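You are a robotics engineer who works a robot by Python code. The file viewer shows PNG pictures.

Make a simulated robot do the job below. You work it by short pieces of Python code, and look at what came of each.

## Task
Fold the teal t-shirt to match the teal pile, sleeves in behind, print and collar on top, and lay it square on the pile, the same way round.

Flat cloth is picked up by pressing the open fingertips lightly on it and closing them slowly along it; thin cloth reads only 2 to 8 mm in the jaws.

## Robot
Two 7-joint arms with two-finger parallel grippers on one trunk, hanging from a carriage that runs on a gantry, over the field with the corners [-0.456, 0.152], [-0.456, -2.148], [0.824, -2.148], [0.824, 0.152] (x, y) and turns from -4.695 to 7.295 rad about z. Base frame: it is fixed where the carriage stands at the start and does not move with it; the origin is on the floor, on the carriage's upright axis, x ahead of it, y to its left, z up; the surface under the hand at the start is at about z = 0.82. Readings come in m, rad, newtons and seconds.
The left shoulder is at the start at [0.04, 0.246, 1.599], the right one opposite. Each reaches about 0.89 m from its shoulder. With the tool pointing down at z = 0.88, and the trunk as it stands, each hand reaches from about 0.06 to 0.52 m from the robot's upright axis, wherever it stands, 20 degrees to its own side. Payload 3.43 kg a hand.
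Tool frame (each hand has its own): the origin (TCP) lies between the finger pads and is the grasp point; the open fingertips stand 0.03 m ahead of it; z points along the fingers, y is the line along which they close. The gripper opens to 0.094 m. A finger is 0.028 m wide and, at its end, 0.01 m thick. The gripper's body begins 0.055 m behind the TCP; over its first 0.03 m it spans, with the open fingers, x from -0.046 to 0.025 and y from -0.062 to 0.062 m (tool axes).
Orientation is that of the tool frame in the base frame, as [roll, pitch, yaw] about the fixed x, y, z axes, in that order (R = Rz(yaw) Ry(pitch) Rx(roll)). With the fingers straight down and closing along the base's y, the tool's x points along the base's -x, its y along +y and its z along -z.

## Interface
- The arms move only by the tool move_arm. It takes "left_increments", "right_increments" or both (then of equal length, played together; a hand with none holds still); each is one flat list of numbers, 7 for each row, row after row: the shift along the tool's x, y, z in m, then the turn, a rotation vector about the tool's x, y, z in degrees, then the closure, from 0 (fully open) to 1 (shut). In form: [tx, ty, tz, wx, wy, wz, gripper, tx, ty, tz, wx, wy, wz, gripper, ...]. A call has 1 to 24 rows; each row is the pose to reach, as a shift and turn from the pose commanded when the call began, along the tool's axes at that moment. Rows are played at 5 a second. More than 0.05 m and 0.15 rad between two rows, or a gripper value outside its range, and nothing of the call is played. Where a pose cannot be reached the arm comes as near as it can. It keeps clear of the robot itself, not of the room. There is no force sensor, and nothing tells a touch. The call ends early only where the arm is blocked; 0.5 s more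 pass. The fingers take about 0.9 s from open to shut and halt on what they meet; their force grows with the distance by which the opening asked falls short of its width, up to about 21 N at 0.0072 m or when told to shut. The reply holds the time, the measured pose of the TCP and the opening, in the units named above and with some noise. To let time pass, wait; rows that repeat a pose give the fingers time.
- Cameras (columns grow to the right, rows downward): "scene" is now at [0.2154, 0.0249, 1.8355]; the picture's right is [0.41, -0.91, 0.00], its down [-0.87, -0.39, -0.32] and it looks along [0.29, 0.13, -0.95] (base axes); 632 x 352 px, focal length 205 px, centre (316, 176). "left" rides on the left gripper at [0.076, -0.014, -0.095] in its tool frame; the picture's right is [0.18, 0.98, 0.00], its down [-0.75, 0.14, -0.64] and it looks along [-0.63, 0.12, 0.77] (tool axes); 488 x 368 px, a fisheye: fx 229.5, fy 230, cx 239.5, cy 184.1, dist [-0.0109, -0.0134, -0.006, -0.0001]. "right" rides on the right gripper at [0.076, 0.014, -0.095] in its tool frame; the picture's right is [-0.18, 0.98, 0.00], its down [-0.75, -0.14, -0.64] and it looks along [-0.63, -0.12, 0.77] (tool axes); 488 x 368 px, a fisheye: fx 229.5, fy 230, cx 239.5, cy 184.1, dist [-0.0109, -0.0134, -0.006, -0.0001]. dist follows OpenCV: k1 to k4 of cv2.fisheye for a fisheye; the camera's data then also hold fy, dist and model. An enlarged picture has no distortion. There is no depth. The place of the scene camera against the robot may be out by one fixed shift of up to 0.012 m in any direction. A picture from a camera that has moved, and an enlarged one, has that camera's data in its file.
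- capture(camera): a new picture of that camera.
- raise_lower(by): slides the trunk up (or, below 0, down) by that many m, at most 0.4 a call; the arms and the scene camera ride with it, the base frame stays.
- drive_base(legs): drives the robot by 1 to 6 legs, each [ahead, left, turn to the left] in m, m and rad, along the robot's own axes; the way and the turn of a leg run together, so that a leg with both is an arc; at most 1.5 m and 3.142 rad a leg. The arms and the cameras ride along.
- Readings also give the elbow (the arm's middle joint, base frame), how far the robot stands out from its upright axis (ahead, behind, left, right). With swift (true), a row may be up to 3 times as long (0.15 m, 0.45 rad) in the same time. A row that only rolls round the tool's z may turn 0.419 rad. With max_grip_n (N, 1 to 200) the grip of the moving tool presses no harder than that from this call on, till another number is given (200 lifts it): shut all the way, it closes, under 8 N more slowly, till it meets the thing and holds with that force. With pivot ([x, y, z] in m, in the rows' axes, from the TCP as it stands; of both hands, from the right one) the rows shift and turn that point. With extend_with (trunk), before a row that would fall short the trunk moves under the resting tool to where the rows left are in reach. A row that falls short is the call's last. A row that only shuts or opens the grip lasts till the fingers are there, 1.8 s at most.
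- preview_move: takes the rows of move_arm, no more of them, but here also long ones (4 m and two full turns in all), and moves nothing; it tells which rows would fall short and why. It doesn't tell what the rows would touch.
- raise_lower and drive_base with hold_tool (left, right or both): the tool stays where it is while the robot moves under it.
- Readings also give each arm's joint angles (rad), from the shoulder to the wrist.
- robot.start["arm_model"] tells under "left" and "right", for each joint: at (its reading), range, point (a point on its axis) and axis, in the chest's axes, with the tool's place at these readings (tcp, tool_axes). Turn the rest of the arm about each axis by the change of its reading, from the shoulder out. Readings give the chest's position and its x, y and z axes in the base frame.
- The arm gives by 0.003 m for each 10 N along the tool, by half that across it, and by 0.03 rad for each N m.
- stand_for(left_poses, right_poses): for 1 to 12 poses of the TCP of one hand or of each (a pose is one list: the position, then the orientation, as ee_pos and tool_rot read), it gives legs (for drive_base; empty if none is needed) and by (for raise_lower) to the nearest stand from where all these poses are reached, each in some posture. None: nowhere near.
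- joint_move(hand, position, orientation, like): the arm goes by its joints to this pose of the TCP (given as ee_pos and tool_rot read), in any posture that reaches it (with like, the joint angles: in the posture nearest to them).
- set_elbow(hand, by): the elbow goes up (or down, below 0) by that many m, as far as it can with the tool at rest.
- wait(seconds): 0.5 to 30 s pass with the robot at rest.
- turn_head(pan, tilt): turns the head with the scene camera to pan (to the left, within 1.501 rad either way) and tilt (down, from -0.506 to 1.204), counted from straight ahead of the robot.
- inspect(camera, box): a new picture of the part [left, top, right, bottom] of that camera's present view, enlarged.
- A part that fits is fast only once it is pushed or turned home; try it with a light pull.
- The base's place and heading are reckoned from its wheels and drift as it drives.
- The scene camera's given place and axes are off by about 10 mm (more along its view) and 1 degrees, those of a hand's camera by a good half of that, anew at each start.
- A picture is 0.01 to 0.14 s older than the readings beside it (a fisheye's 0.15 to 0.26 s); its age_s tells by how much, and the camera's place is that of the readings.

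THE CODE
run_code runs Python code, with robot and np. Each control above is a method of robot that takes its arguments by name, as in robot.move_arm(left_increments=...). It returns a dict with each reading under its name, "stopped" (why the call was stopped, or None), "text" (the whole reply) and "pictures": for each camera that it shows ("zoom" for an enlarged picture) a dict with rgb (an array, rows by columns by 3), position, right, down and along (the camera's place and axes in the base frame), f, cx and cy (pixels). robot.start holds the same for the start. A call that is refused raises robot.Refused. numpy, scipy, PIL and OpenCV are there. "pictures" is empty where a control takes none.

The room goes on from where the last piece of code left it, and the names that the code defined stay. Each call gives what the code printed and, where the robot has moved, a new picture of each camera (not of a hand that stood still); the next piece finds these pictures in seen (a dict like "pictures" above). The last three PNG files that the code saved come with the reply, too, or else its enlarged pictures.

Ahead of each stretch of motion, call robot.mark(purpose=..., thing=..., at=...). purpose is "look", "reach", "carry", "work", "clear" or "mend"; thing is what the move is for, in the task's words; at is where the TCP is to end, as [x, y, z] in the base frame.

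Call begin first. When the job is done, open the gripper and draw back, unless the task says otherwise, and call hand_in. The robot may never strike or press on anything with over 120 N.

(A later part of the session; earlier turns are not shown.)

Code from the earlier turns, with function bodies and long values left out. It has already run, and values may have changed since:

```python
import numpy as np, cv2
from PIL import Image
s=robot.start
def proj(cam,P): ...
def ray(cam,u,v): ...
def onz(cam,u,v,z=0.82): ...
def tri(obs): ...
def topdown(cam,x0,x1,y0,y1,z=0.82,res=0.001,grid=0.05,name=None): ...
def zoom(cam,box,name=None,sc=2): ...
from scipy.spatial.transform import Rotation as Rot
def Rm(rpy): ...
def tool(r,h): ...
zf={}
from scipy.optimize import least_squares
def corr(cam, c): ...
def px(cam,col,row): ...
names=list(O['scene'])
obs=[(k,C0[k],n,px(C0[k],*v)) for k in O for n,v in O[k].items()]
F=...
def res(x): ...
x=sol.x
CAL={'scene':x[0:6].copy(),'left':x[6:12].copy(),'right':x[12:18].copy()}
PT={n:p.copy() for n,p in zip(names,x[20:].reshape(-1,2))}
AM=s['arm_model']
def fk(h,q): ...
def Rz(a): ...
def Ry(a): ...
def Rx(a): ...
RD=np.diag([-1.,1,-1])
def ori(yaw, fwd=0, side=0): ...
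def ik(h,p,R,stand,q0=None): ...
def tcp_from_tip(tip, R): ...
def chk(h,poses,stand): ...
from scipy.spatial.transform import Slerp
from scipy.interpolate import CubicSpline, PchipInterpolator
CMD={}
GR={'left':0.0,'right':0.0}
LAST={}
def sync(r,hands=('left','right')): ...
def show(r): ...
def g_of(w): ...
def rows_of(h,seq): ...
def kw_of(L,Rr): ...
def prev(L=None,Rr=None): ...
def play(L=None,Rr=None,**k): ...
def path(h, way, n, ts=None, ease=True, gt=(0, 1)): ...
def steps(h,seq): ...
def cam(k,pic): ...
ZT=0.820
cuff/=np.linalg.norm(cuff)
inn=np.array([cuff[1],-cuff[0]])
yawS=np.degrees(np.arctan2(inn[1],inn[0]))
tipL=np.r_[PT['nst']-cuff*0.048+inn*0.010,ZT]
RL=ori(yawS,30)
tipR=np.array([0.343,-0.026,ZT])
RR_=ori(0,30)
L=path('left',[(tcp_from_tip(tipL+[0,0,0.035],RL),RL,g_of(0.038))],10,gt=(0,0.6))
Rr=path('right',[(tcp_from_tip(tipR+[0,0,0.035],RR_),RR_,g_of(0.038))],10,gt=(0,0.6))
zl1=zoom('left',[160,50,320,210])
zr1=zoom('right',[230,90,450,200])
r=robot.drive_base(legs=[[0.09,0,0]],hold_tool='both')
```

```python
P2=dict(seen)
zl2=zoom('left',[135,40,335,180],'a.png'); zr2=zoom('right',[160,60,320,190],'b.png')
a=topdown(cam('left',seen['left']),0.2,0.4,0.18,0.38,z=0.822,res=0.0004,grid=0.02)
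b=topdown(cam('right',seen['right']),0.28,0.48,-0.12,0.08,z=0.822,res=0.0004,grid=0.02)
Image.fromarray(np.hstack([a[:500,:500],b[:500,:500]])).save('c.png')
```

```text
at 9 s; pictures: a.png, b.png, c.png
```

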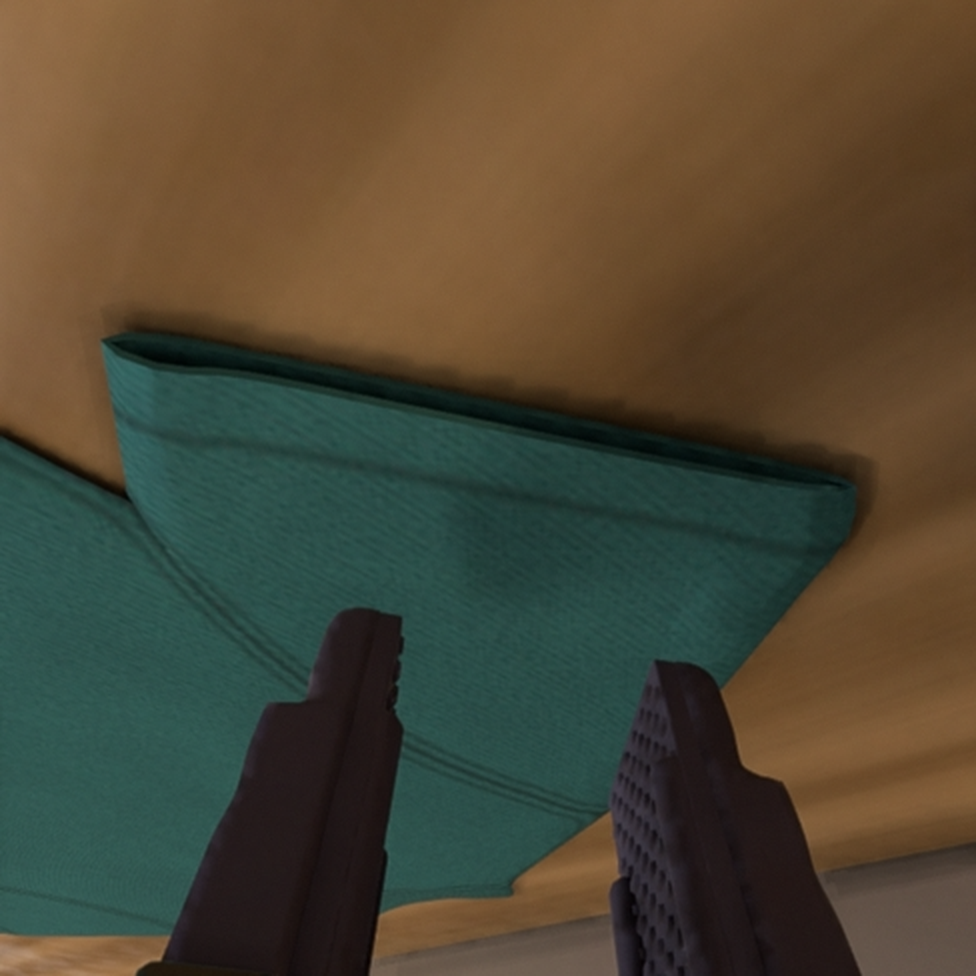

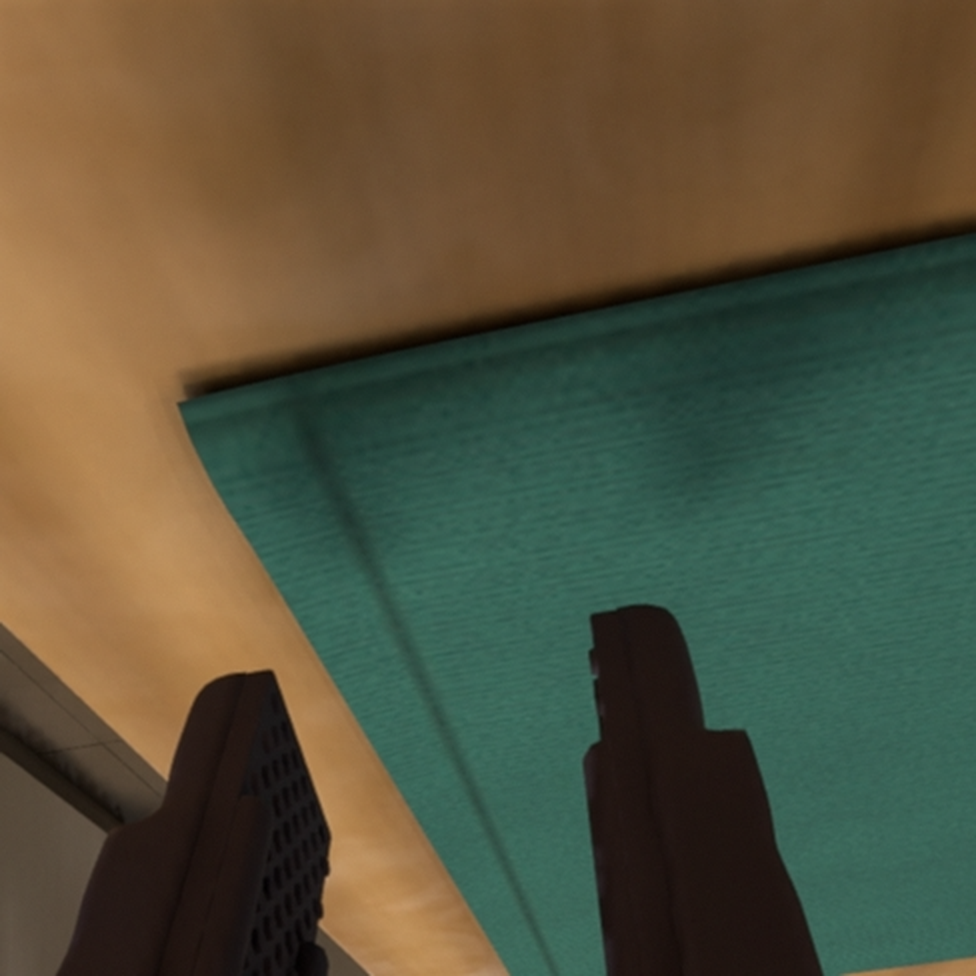

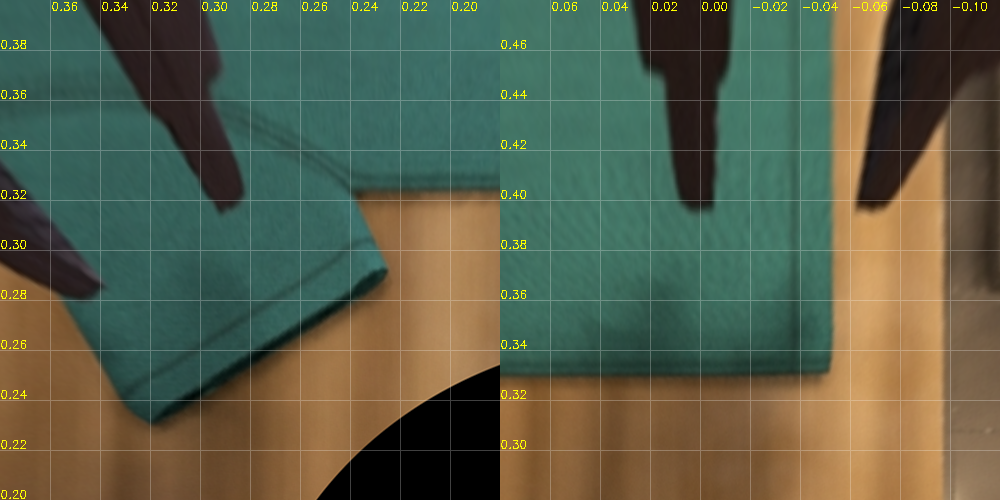

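```python
obs2=obs+[('left',zl2,'nsb',np.array([103,341])/2),('left',zl2,'nst',np.array([854,486])/2),('left',zl2,'na',np.array([130,497])/2),
 ('left',zl1,'nsb',(72,208)),('left',zl1,'nst',(319,102)),('left',zl1,'na',(105,281)),
 ('right',zr2,'nh',np.array([178,403])/2),('right',zr1,'fh',(43,299)),('right',zr1,'fa',(306,259)),('right',zr1,'fsb',(283,289)),('right',zr1,'fst',(349,318))]
ids={}
for o in obs2: ids.setdefault(id(o[1]),len(ids))
def res2(x):
    c={'scene':x[0:6],'left':x[6:12],'right':x[12:18]}; zt=x[18]; w=x[19]; P=x[20:40].reshape(-1,2); N=x[40:].reshape(-1,6); r=[]
    for k,cm,n,uv in obs2:
        cc=corr(cm,c[k]+N[ids[id(cm)]]); X=np.array([*P[names.index(n)],zt]); d=np.linalg.norm(X-cc['position'])
        sg=max(0.6,0.001/d*cm['f'])
        r+=list((proj(cc,X)-np.array(uv))/sg)
    for (h,sg),pts in F.items():
        p,R=tool(s,h)
        for xx,uv in zip((w,-w),pts):
            r+=list((proj(corr(zf[h,sg],c[h]),p+R@np.array([xx,sg*0.047,0.03]))-uv)/8)
    r+=list(c['scene']/np.array([.01,.01,.015,.015,.015,.015]))
    for h in('left','right'): r+=list(c[h]/np.array([.004,.004,.006,.008,.008,.008]))
    r+=[(zt-0.823)/0.008,(w-0.0135)/0.001]
    r+=list((N/np.array([.001]*3+[.001]*3)).ravel())
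    return np.array(r)
sol=least_squares(res2,np.r_[x[:40],np.zeros(6*len(ids))]); x2=sol.x
sd=np.sqrt(np.diag(np.linalg.inv(sol.jac.T@sol.jac)))
print(sol.cost,x2[:18].reshape(3,6),x2[18:20],sd[18:22])
for n,p in zip(names,x2[20:40].reshape(-1,2)): print(n,p)
CAL={'scene':x2[0:6].copy(),'left':x2[6:12].copy(),'right':x2[12:18].copy()}
PT={n:p.copy() for n,p in zip(names,x2[20:40].reshape(-1,2))}
```

```text
15.870250901106067 [[ 0.0082  0.0008 -0.0015 -0.0155  0.0095 -0.0037]
 [-0.0015 -0.0024  0.004  -0.0127  0.0072  0.0014]
 [ 0.0048 -0.0046 -0.0058  0.0018  0.0016  0.0033]] [0.8177 0.0136] [0.0015 0.0003 0.0025 0.0014]
fh [ 0.6988 -0.053 ]
nh [ 0.3349 -0.0534]
fst [0.7994 0.3278]
fsb [0.7376 0.2287]
fa [0.6998 0.2397]
fc [0.5736 0.4478]
nc [0.4572 0.4491]
nst [0.233  0.3249]
nsb [0.2969 0.2254]
na [0.3311 0.2408]
at 9 s; pictures: none, as the robot has not moved
```

```python
ZT=0.8145
tipL=np.array([0.266,0.289,ZT]); tipR=np.array([0.343,-0.024,ZT])
L=path('left',[(tcp_from_tip(tipL,RL),RL,GR['left'])],5)
Rr=path('right',[(tcp_from_tip(tipR,RR_),RR_,GR['right'])],5)
r=play(L,Rr)
zoom('left',[150,70,330,200],'a.png'); zoom('right',[150,70,330,200],'b.png')
```

```text
t 10.0 stopped None base [0.1384, -0.0012, -0.004] chest [0.1386, -0.0004, 1.471] out [0.27, 0.295, 0.325, 0.396]
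  left [0.263  0.286  0.8552] dev [-0.3 -1.3  7.9] ang 0.6 w 0.0375 q [-0.983, -0.089, -0.051, 1.913, 0.375, -0.419, 0.258] elb [-0.0848, 0.2149, 1.2572]
  right [ 0.3398 -0.0245  0.8533] dev [ 0.  -0.5  6. ] ang 0.6 w 0.0382 q [0.382, 0.295, -2.065, 1.606, 1.058, -1.267, 1.028] elb [0.2869, -0.3199, 1.1568]
at 11 s; pictures: scene, right, left, a.png, b.png
```

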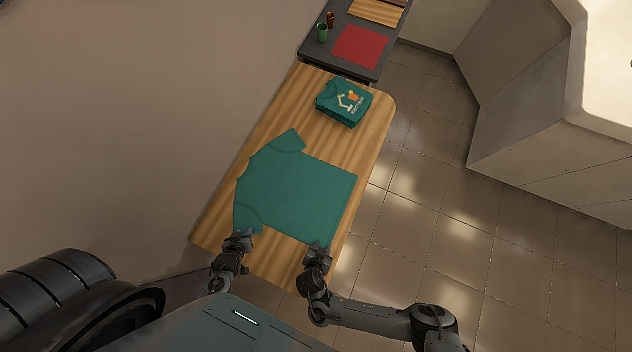

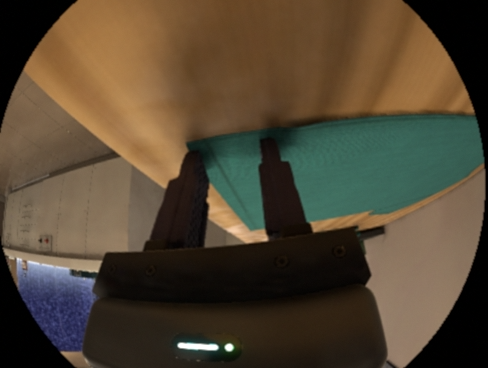

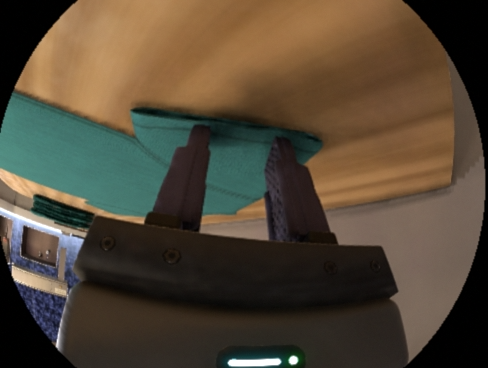

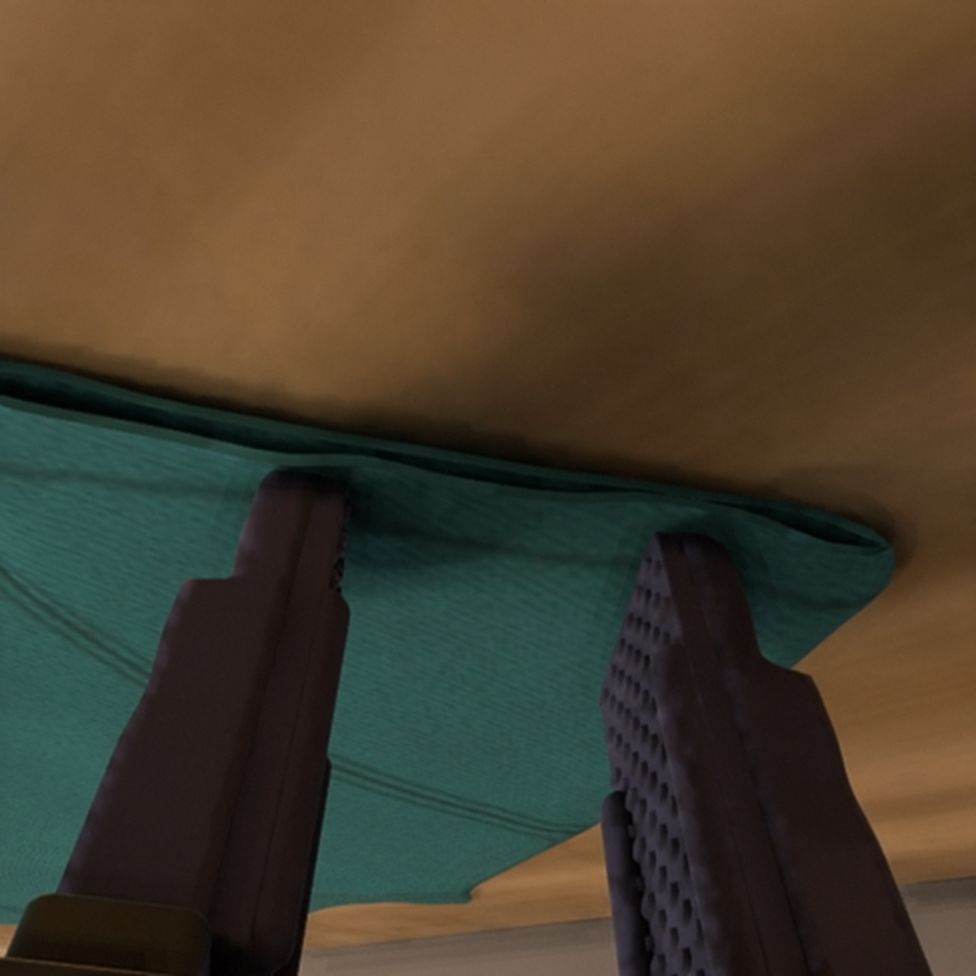

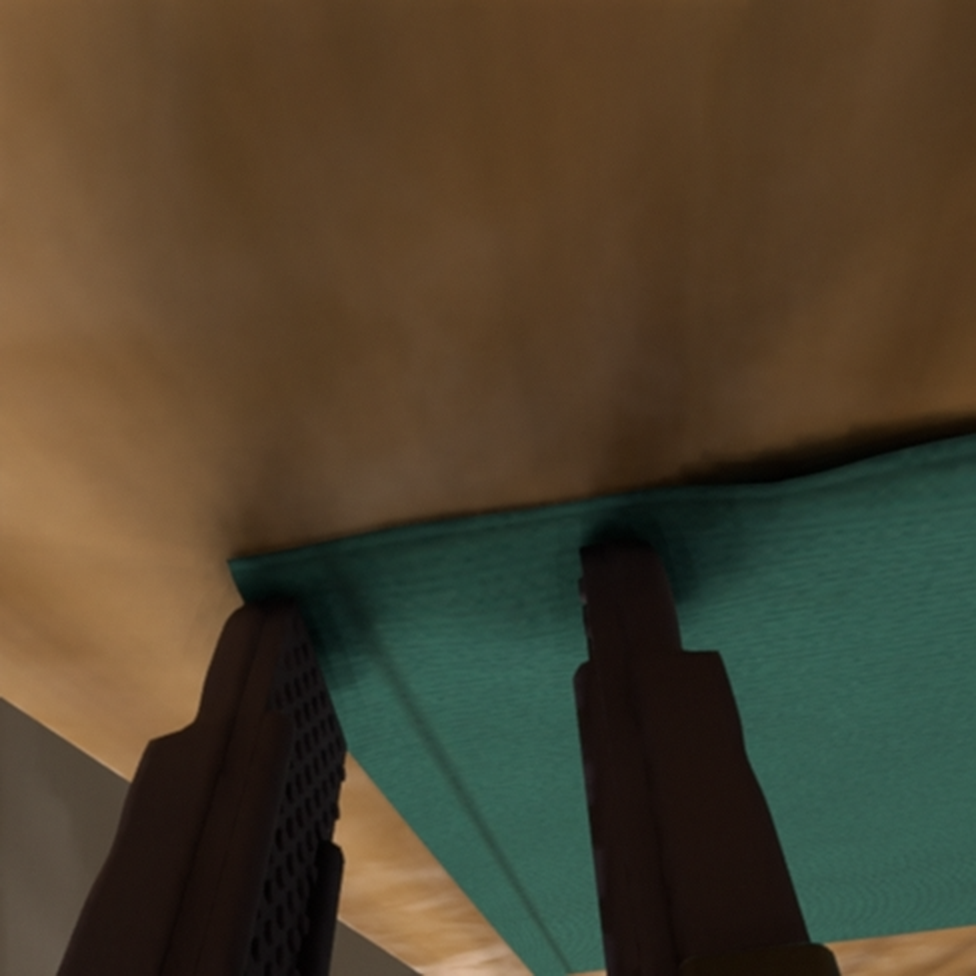

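```python
def pinch_seq(h,dz,shift,n=8):
    p,R=CMD[h]; g0=GR[h]; out=[]
    for i in range(1,n+1):
        out.append((p+np.array([0,0,dz])+np.array(shift)*min(1,max(0,(i-1)/(n-2))),R,g0+(1-g0)*i/n))
    out.append(out[-1])
    return out
r=play(pinch_seq('left',0.005,[0,0,0]),pinch_seq('right',0.0035,[0,0.008,0]))
zoom('left',[150,70,330,200],'a.png'); zoom('right',[150,70,330,200],'b.png'); zoom('scene',[215,120,375,275],'c.png')
```

```text
t 19.9 stopped None base [0.1385, -0.0011, -0.004] chest [0.1397, -0.0001, 1.4683] out [0.27, 0.295, 0.323, 0.388]
  left [0.2637 0.2854 0.8547] dev [ 0.4 -1.9  2.4] ang 0.7 w 0.0051 q [-0.984, -0.091, -0.051, 1.92, 0.377, -0.421, 0.255] elb [-0.0837, 0.2142, 1.2551]
  right [ 0.3409 -0.0159  0.8546] dev [1.1 0.1 3.8] ang 0.5 w 0.0025 q [0.382, 0.274, -2.063, 1.593, 1.059, -1.278, 1.021] elb [0.2859, -0.3074, 1.1539]
at 20 s; pictures: scene, right, left, a.png, b.png, c.png
```

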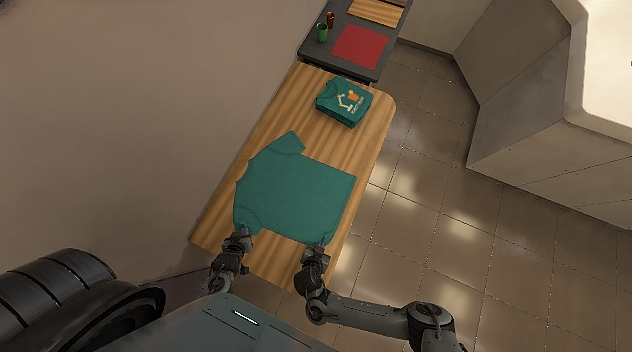

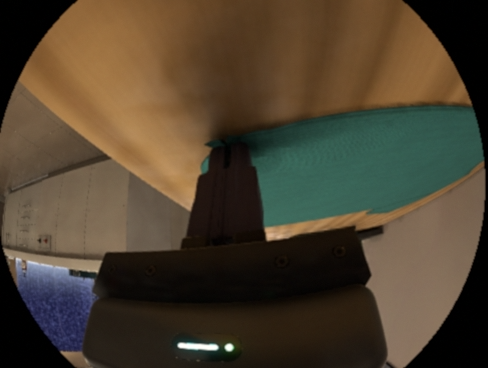

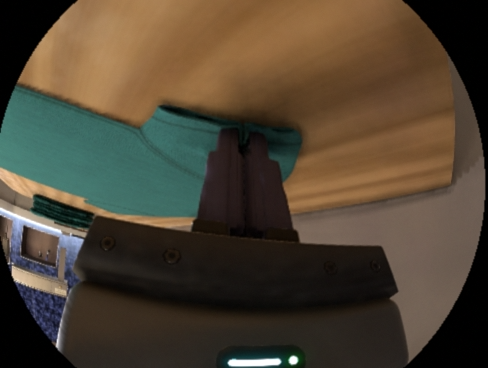

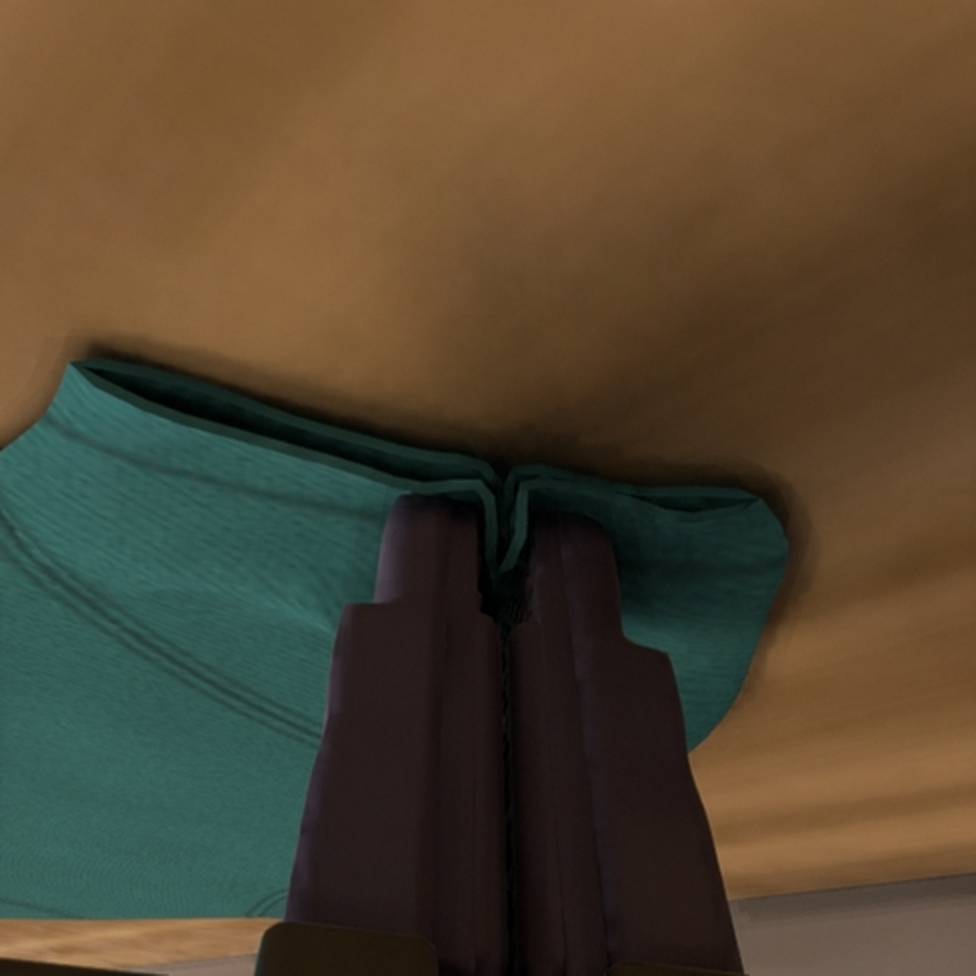

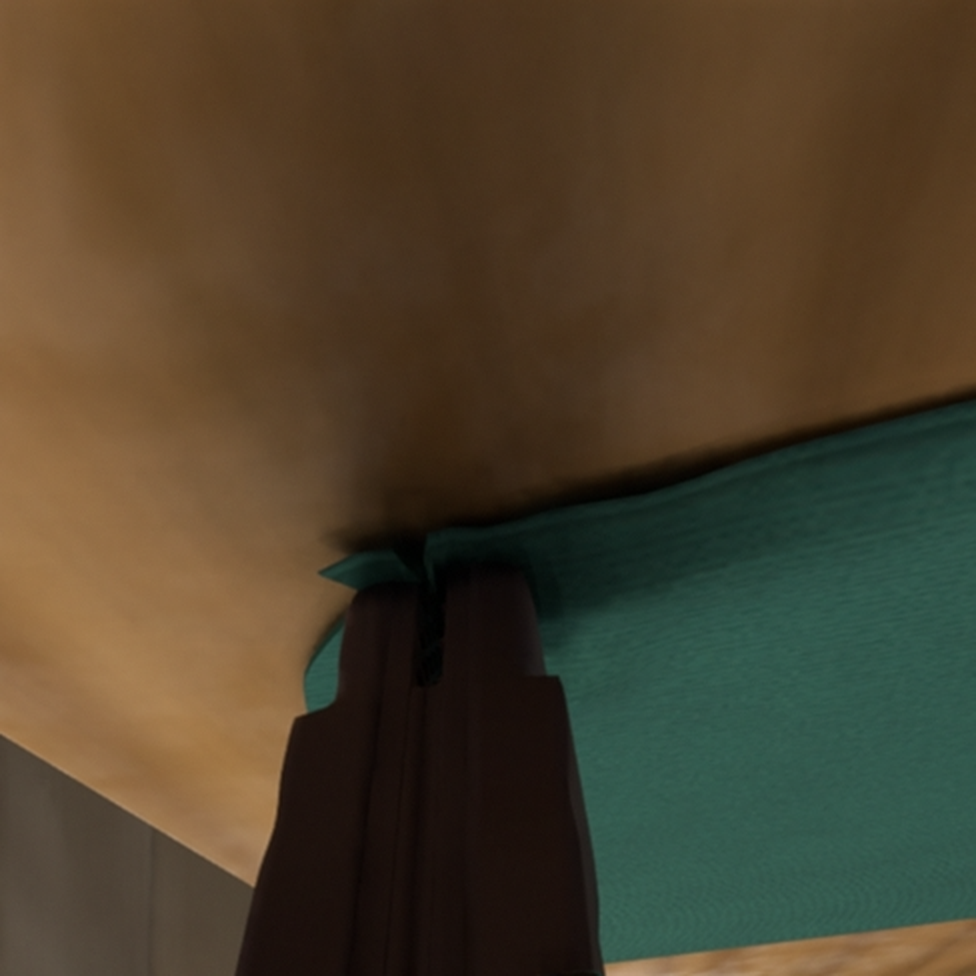

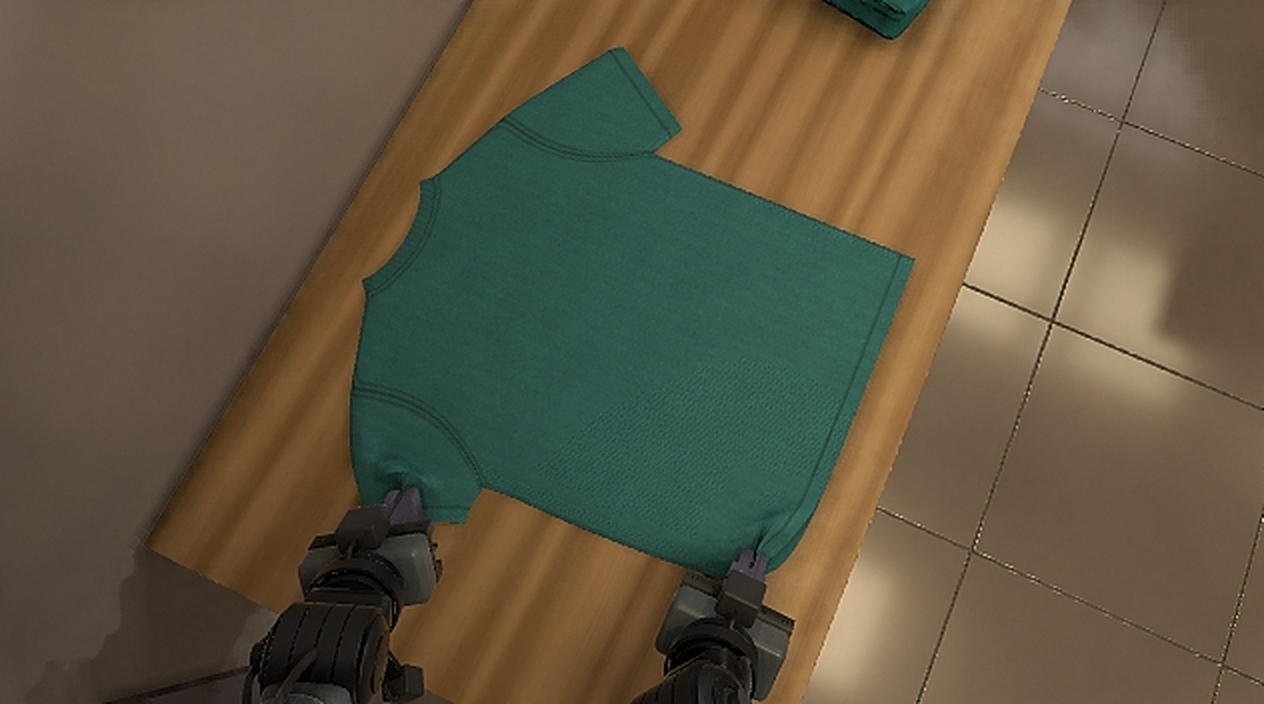

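```python
def overhead(box,x0=0.2,x1=0.85,y0=-0.15,y1=0.5,z=0.823,name='a.png',res=0.0007):
    zc=zoom('scene',box); topdown(cam('scene',zc),x0,x1,y0,y1,z=z,res=res,name=name); return zc
zc=overhead([215,120,375,275])
def fold_seq(h,tip0,tip1,hgt,yaw0,yaw1,f0,f1,n,R_start=None):
    out=[]
    for i in range(1,n+1):
        u=i/n; t=0.5*u+0.5*(3*u*u-2*u**3); a=np.pi*t
        c=(1-np.cos(a))/2
        tip=np.array(tip0)*(1-c)+np.array(tip1)*c+np.array([0,0,hgt*np.sin(a)])
        R=ori(yaw0+(yaw1-yaw0)*t,f0+(f1-f0)*t)
        out.append((tip-R@np.array([0,0,0.03]),R,1.0))
    return out
def tipc(h): return CMD[h][0]+CMD[h][1]@np.array([0,0,0.03])
print(tipc('left'),tipc('right'))
```

```text
[0.2759 0.2953 0.8263] [ 0.3548 -0.016   0.8248]
at 20 s; pictures: a.png
```

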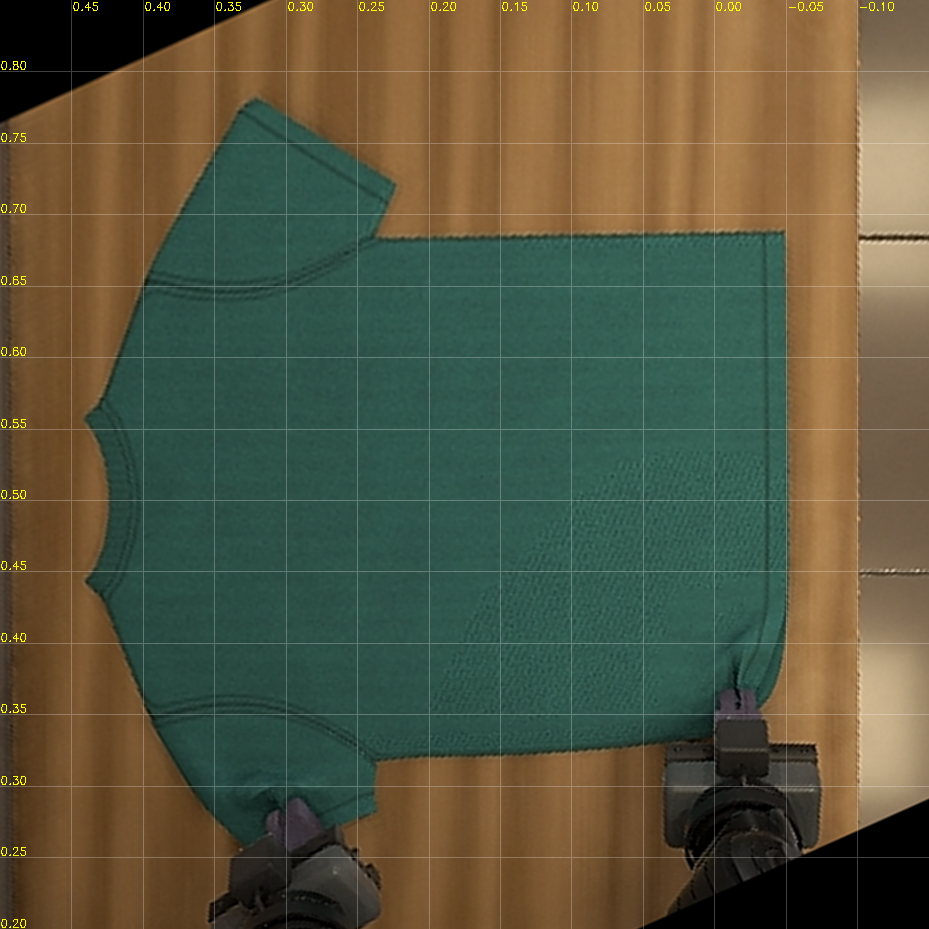

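```python
n=14
L=fold_seq('left',tipc('left'),[0.510,0.296,0.846],0.088,yawS,-28,30,-35,n)
Rr=fold_seq('right',tipc('right'),[0.441,-0.018,0.843],0.030,0,0,30,-35,n)
print(steps('left',L),steps('right',Rr)); r=prev(L,Rr)
```

```text
(np.float64(0.03581235584763962), 0.1377646476250456) (np.float64(0.015365112608540179), 0.10087799539588214)
every row is in reach
at 20 s; pictures: scene
```

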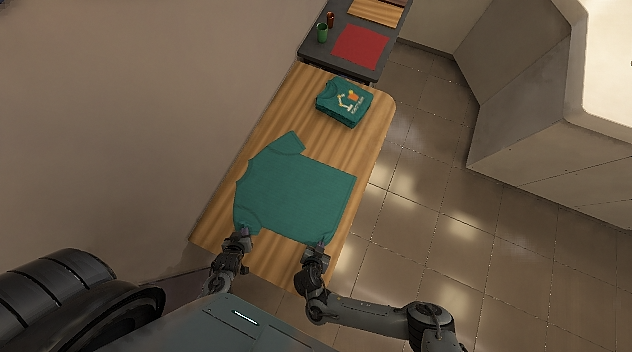

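```python
robot.mark(purpose='work',thing='fold the near side and sleeve of the teal t-shirt in',at=[float(v) for v in L[-1][0]])
r=play(L,Rr)
zc=overhead([215,120,375,275]); zoom('left',[60,20,420,260],'b.png'); zoom('right',[60,20,420,260],'c.png')
```

```text
t 22.1 stopped stopped in row 1 (left hand): the arm was blocked; the commanded pose is now the measured one base [0.1385, -0.0011, -0.004] chest [0.1385, -0.0008, 1.469] out [0.27, 0.189, 0.517, 0.389]
  left [0.2645 0.2844 0.8548] dev [-260.7   -3.5  -15.8] ang 87.3 w 0.0049 q [-0.641, 0.665, -0.895, 1.868, 1.011, -0.719, 0.833] elb [0.028, 0.4351, 1.2312]
  right [ 0.3407 -0.0152  0.856 ] dev [-117.5    2.8  -11.6] ang 65.1 w 0.0024 q [0.384, 0.274, -2.059, 1.595, 1.058, -1.279, 1.019] elb [0.2876, -0.3106, 1.1509]
time_s: 22.1
left_ee_pos: [0.2645, 0.2844, 0.8548]
left_tool_rot: [-3.142, 0.537, -2.565]
left_grip_width: 0.0049
left_joint angles: [-0.641, 0.665, -0.895, 1.868, 1.011, -0.719, 0.833]
left_elbow: [0.028, 0.4351, 1.2312]
right_ee_pos: [0.3407, -0.0152, 0.856]
right_tool_rot: [-3.134, 0.526, 3.14]
right_grip_width: 0.0024
right_joint angles: [0.384, 0.274, -2.059, 1.595, 1.058, -1.279, 1.019]
right_elbow: [0.2876, -0.3106, 1.1509]
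left joints allow a turn about the tool's z of: [4.189, -2.793]
right joints allow a turn about the tool's z of: [3.142, -6.283]
trunk travel left (down, up): [-0.622, 0.159]
robot x, y, heading: [0.1385, -0.0011, -0.004]
stands out: [0.27, 0.189, 0.517, 0.389]
chest position: [0.1385, -0.0008, 1.469]
chest axes: [[1.0, -0.0016, 0.0001], [0.0016, 1.0, -0.0009], [-0.0001, 0.0009, 1.0]]
head pan, tilt: [0.422, 1.25]
stopped in row 1 (left hand): the arm was blocked; the commanded pose is now the measured one
at 22 s; pictures: scene, a.png, b.png, c.png
```

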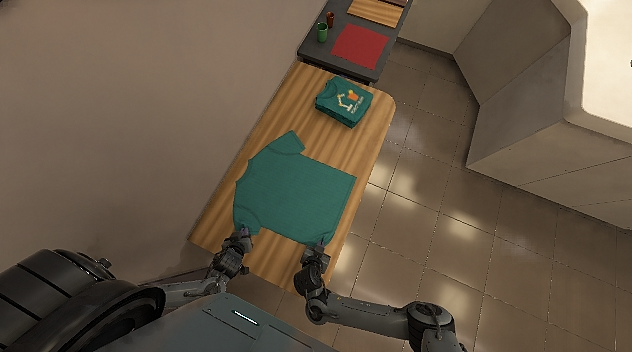

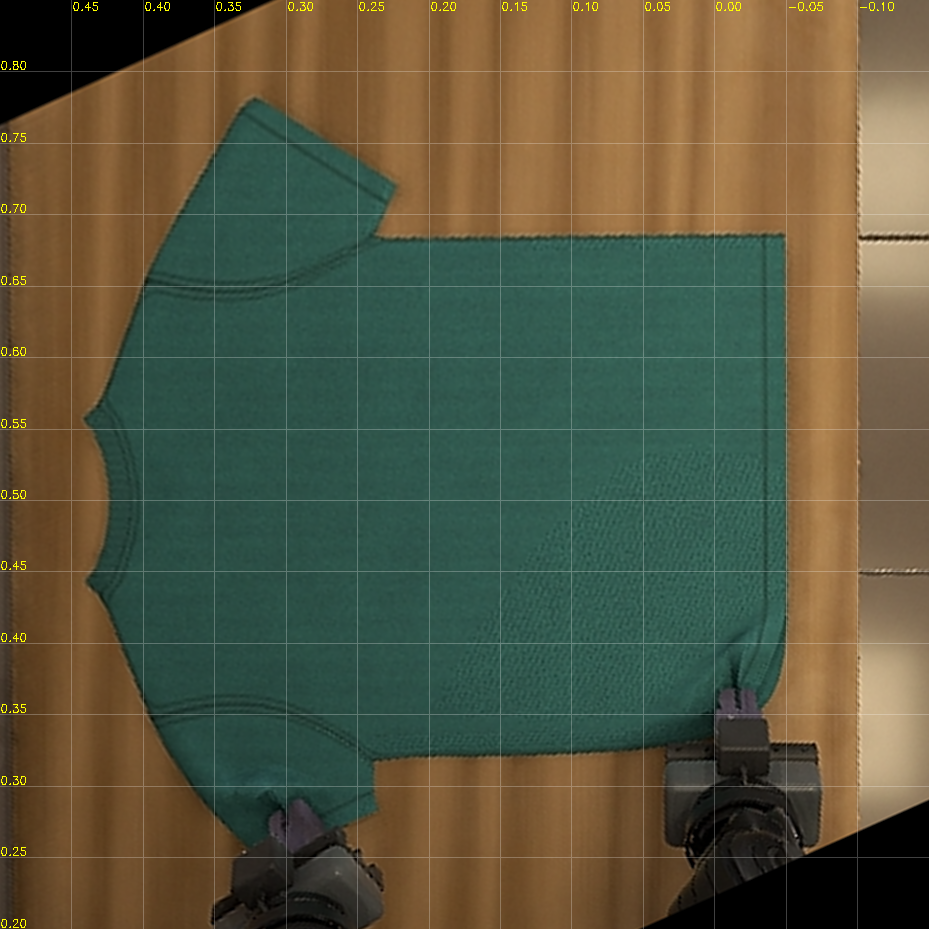

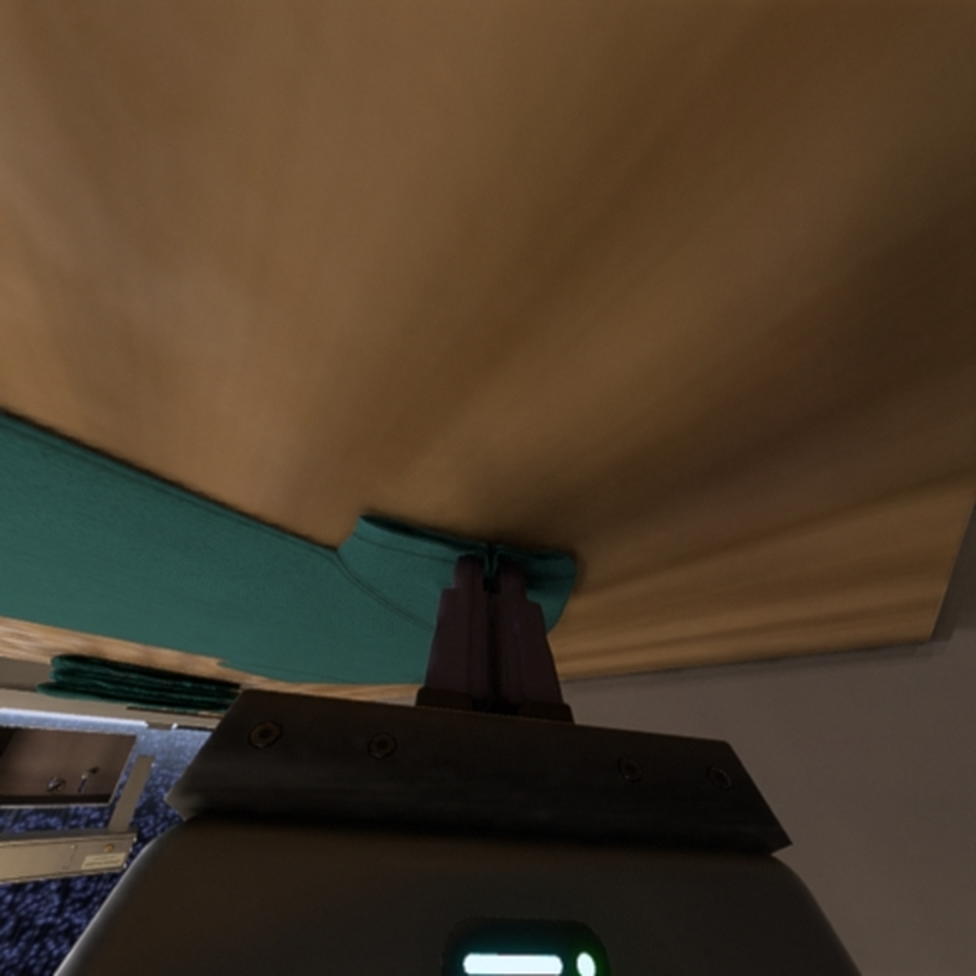

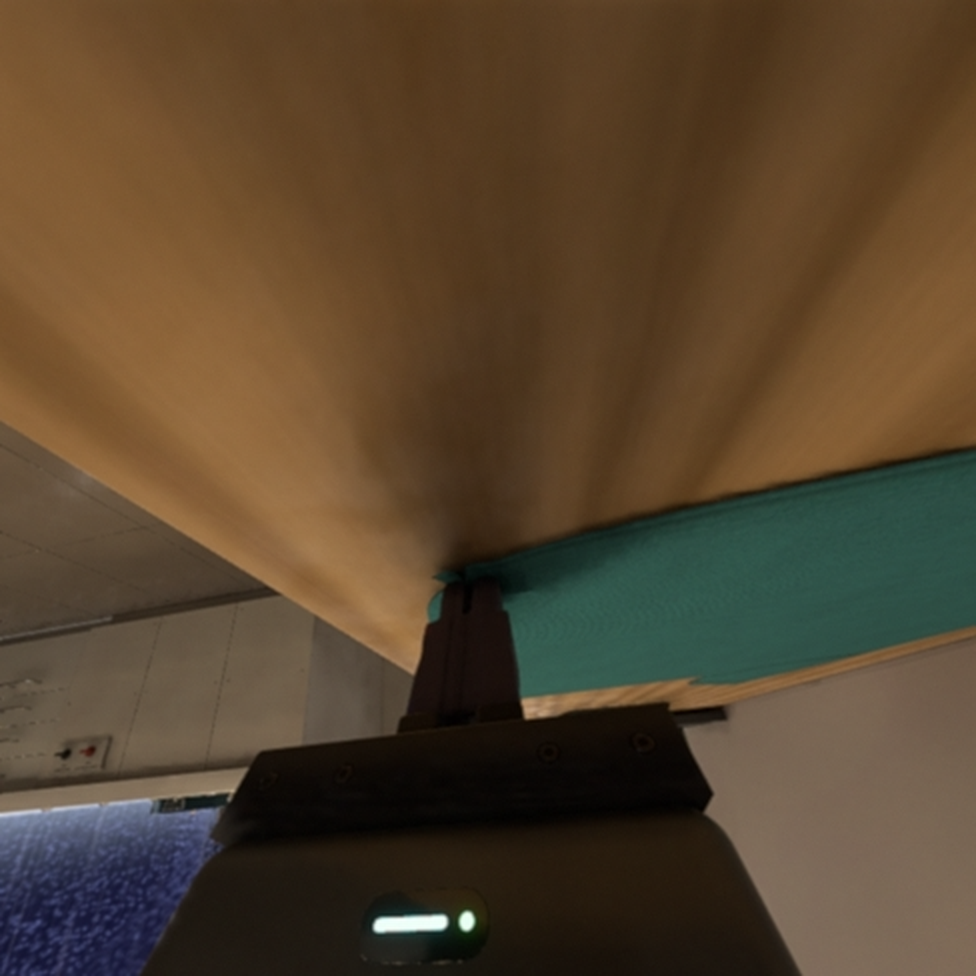

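```python
sync(r); 
def ik_sw(h,p,R,stand,ang,q0):
    # IK with the elbow at swivel angle ang (deg) about shoulder-wrist; 0 = down/back, +90 = outward
    bx,by,hd,cz=stand; B=Rz(hd); pl=B.T@(np.array(p)-[bx,by,cz]); Rl=B.T@R
    m=AM[h]; lo,hi=np.array(m['range']).T; sgn=1 if h=='left' else -1
    def sw(pts):
        S,E,W=pts[1],pts[3],pts[5]; ax=(W-S)/np.linalg.norm(W-S)
        o=np.array([0,sgn,0.]); o=o-ax*(o@ax); o/=np.linalg.norm(o); d=np.cross(ax,o)*(-sgn)
        e=E-S; return np.arctan2(e@o,e@d)
    def f(q):
        a,b,pts=fk(h,q); da=(sw(pts)-np.radians(ang)+np.pi)%(2*np.pi)-np.pi
        return np.r_[(a-pl)*100,Rot.from_matrix(b@Rl.T).as_rotvec()*20,da*10]
    so=least_squares(f,np.clip(q0,lo+.02,hi-.02),bounds=(lo+.01,hi-.01),max_nfev=40)
    a,b,pts=fk(h,so.x)
    return so.x,so.cost<0.02,pts@B.T+[bx,by,cz]
def sweep(h,poses,stand,angs=range(-20,141,20)):
    lo,hi=np.array(AM[h]['range']).T
    for p,R in poses:
        q,_,_,_=ik(h,p,R,stand); out=[]
        for a in angs:
            q1,ok,pts=ik_sw(h,p,R,stand,a,q)
            if ok: q=q1; out.append('%d:y%.2f m%.2f'%(a,pts[3,1],np.minimum(q1-lo,hi-q1).min()))
        print(h,np.round(p,2),' | '.join(out))
pl=[CMD['left']]+[L[i][:2] for i in (4,8,13)]; pr=[CMD['right']]+[Rr[i][:2] for i in (6,13)]
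for st in [(0.1385,0,0,1.469),(0.13,-0.13,10,1.469),(0.17,-0.14,25,1.469)]:
    print(st); sweep('left',pl,st); sweep('right',pr,st)
```

```text
(0.1385, 0, 0, 1.469)
left [0.26 0.28 0.85] -20:y0.15 m0.09 | 0:y0.24 m0.18 | 20:y0.33 m0.24 | 40:y0.40 m0.38 | 60:y0.45 m0.38 | 80:y0.47 m0.22 | 100:y0.47 m0.09 | 120:y0.44 m0.04
left [0.33 0.29 0.94] -20:y0.16 m0.13 | 0:y0.27 m0.30 | 20:y0.36 m0.31 | 40:y0.45 m0.31 | 60:y0.52 m0.31 | 80:y0.55 m0.31 | 100:y0.55 m0.30
left [0.46 0.29 0.95] -20:y0.18 m0.04 | 0:y0.27 m0.12 | 20:y0.35 m0.03
left [0.53 0.29 0.87] 20:y0.29 m0.09
right [ 0.34 -0.02  0.86] 0:y-0.13 m0.11 | 20:y-0.20 m0.33 | 40:y-0.25 m0.49 | 60:y-0.29 m0.36 | 80:y-0.31 m0.29 | 100:y-0.31 m0.33 | 120:y-0.31 m0.36 | 140:y-0.27 m0.15
right [ 0.4  -0.02  0.89] 100:y-0.30 m0.11 | 120:y-0.29 m0.10
right [ 0.46 -0.02  0.87] 
(0.13, -0.13, 10, 1.469)
left [0.26 0.28 0.85] -20:y0.04 m0.24 | 0:y0.13 m0.34 | 20:y0.21 m0.31 | 40:y0.30 m0.37 | 60:y0.36 m0.56 | 80:y0.41 m0.68 | 100:y0.42 m0.43
left [0.33 0.29 0.94] -20:y0.11 m0.01 | 0:y0.18 m0.05 | 20:y0.25 m0.19 | 40:y0.33 m0.35 | 60:y0.39 m0.52 | 80:y0.44 m0.50 | 100:y0.45 m0.42
left [0.46 0.29 0.95] -20:y0.13 m0.01 | 0:y0.17 m0.15
left [0.53 0.29 0.87] -20:y0.16 m0.36 | 0:y0.17 m0.38 | 20:y0.20 m0.29 | 40:y0.21 m0.37 | 60:y0.22 m0.36 | 80:y0.21 m0.27 | 100:y0.21 m0.21 | 120:y0.21 m0.15 | 140:y0.20 m0.08
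right [ 0.34 -0.02  0.86] 20:y-0.26 m0.09 | 40:y-0.29 m0.22 | 60:y-0.31 m0.23 | 80:y-0.31 m0.26 | 100:y-0.32 m0.41 | 120:y-0.31 m0.42
right [ 0.4  -0.02  0.89] 20:y-0.25 m0.13 | 40:y-0.32 m0.35 | 60:y-0.31 m0.13 | 80:y-0.31 m0.07 | 100:y-0.31 m0.13
right [ 0.46 -0.02  0.87] 0:y-0.21 m0.01 | 20:y-0.22 m0.05 | 40:y-0.22 m0.08 | 60:y-0.22 m0.09 | 80:y-0.22 m0.09 | 100:y-0.22 m0.09 | 120:y-0.21 m0.08 | 140:y-0.21 m0.02
(0.17, -0.14, 25, 1.469)
left [0.26 0.28 0.85] -20:y-0.01 m0.23 | 0:y0.06 m0.47 | 20:y0.14 m0.46 | 40:y0.23 m0.52 | 60:y0.30 m0.69 | 80:y0.36 m0.69 | 100:y0.40 m0.50
left [0.33 0.29 0.94] -20:y0.05 m0.24 | 0:y0.12 m0.01 | 20:y0.20 m0.05 | 40:y0.27 m0.19 | 60:y0.34 m0.36 | 80:y0.39 m0.56 | 100:y0.43 m0.57 | 120:y0.43 m0.06
left [0.46 0.29 0.95] 0:y0.14 m0.13 | 20:y0.21 m0.09
left [0.53 0.29 0.87] -20:y0.15 m0.23 | 0:y0.16 m0.29 | 20:y0.17 m0.36 | 40:y0.18 m0.39 | 60:y0.19 m0.29 | 80:y0.19 m0.23 | 100:y0.18 m0.18 | 120:y0.18 m0.15 | 140:y0.18 m0.12
right [ 0.34 -0.02  0.86] 20:y-0.28 m0.10 | 40:y-0.30 m0.11 | 60:y-0.29 m0.02 | 100:y-0.27 m0.15
right [ 0.4  -0.02  0.89] 0:y-0.24 m0.01 | 20:y-0.28 m0.03 | 40:y-0.34 m0.44 | 60:y-0.32 m0.01 | 80:y-0.31 m0.02
right [ 0.46 -0.02  0.87]
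at 22 s; pictures: none, as the robot has not moved
```

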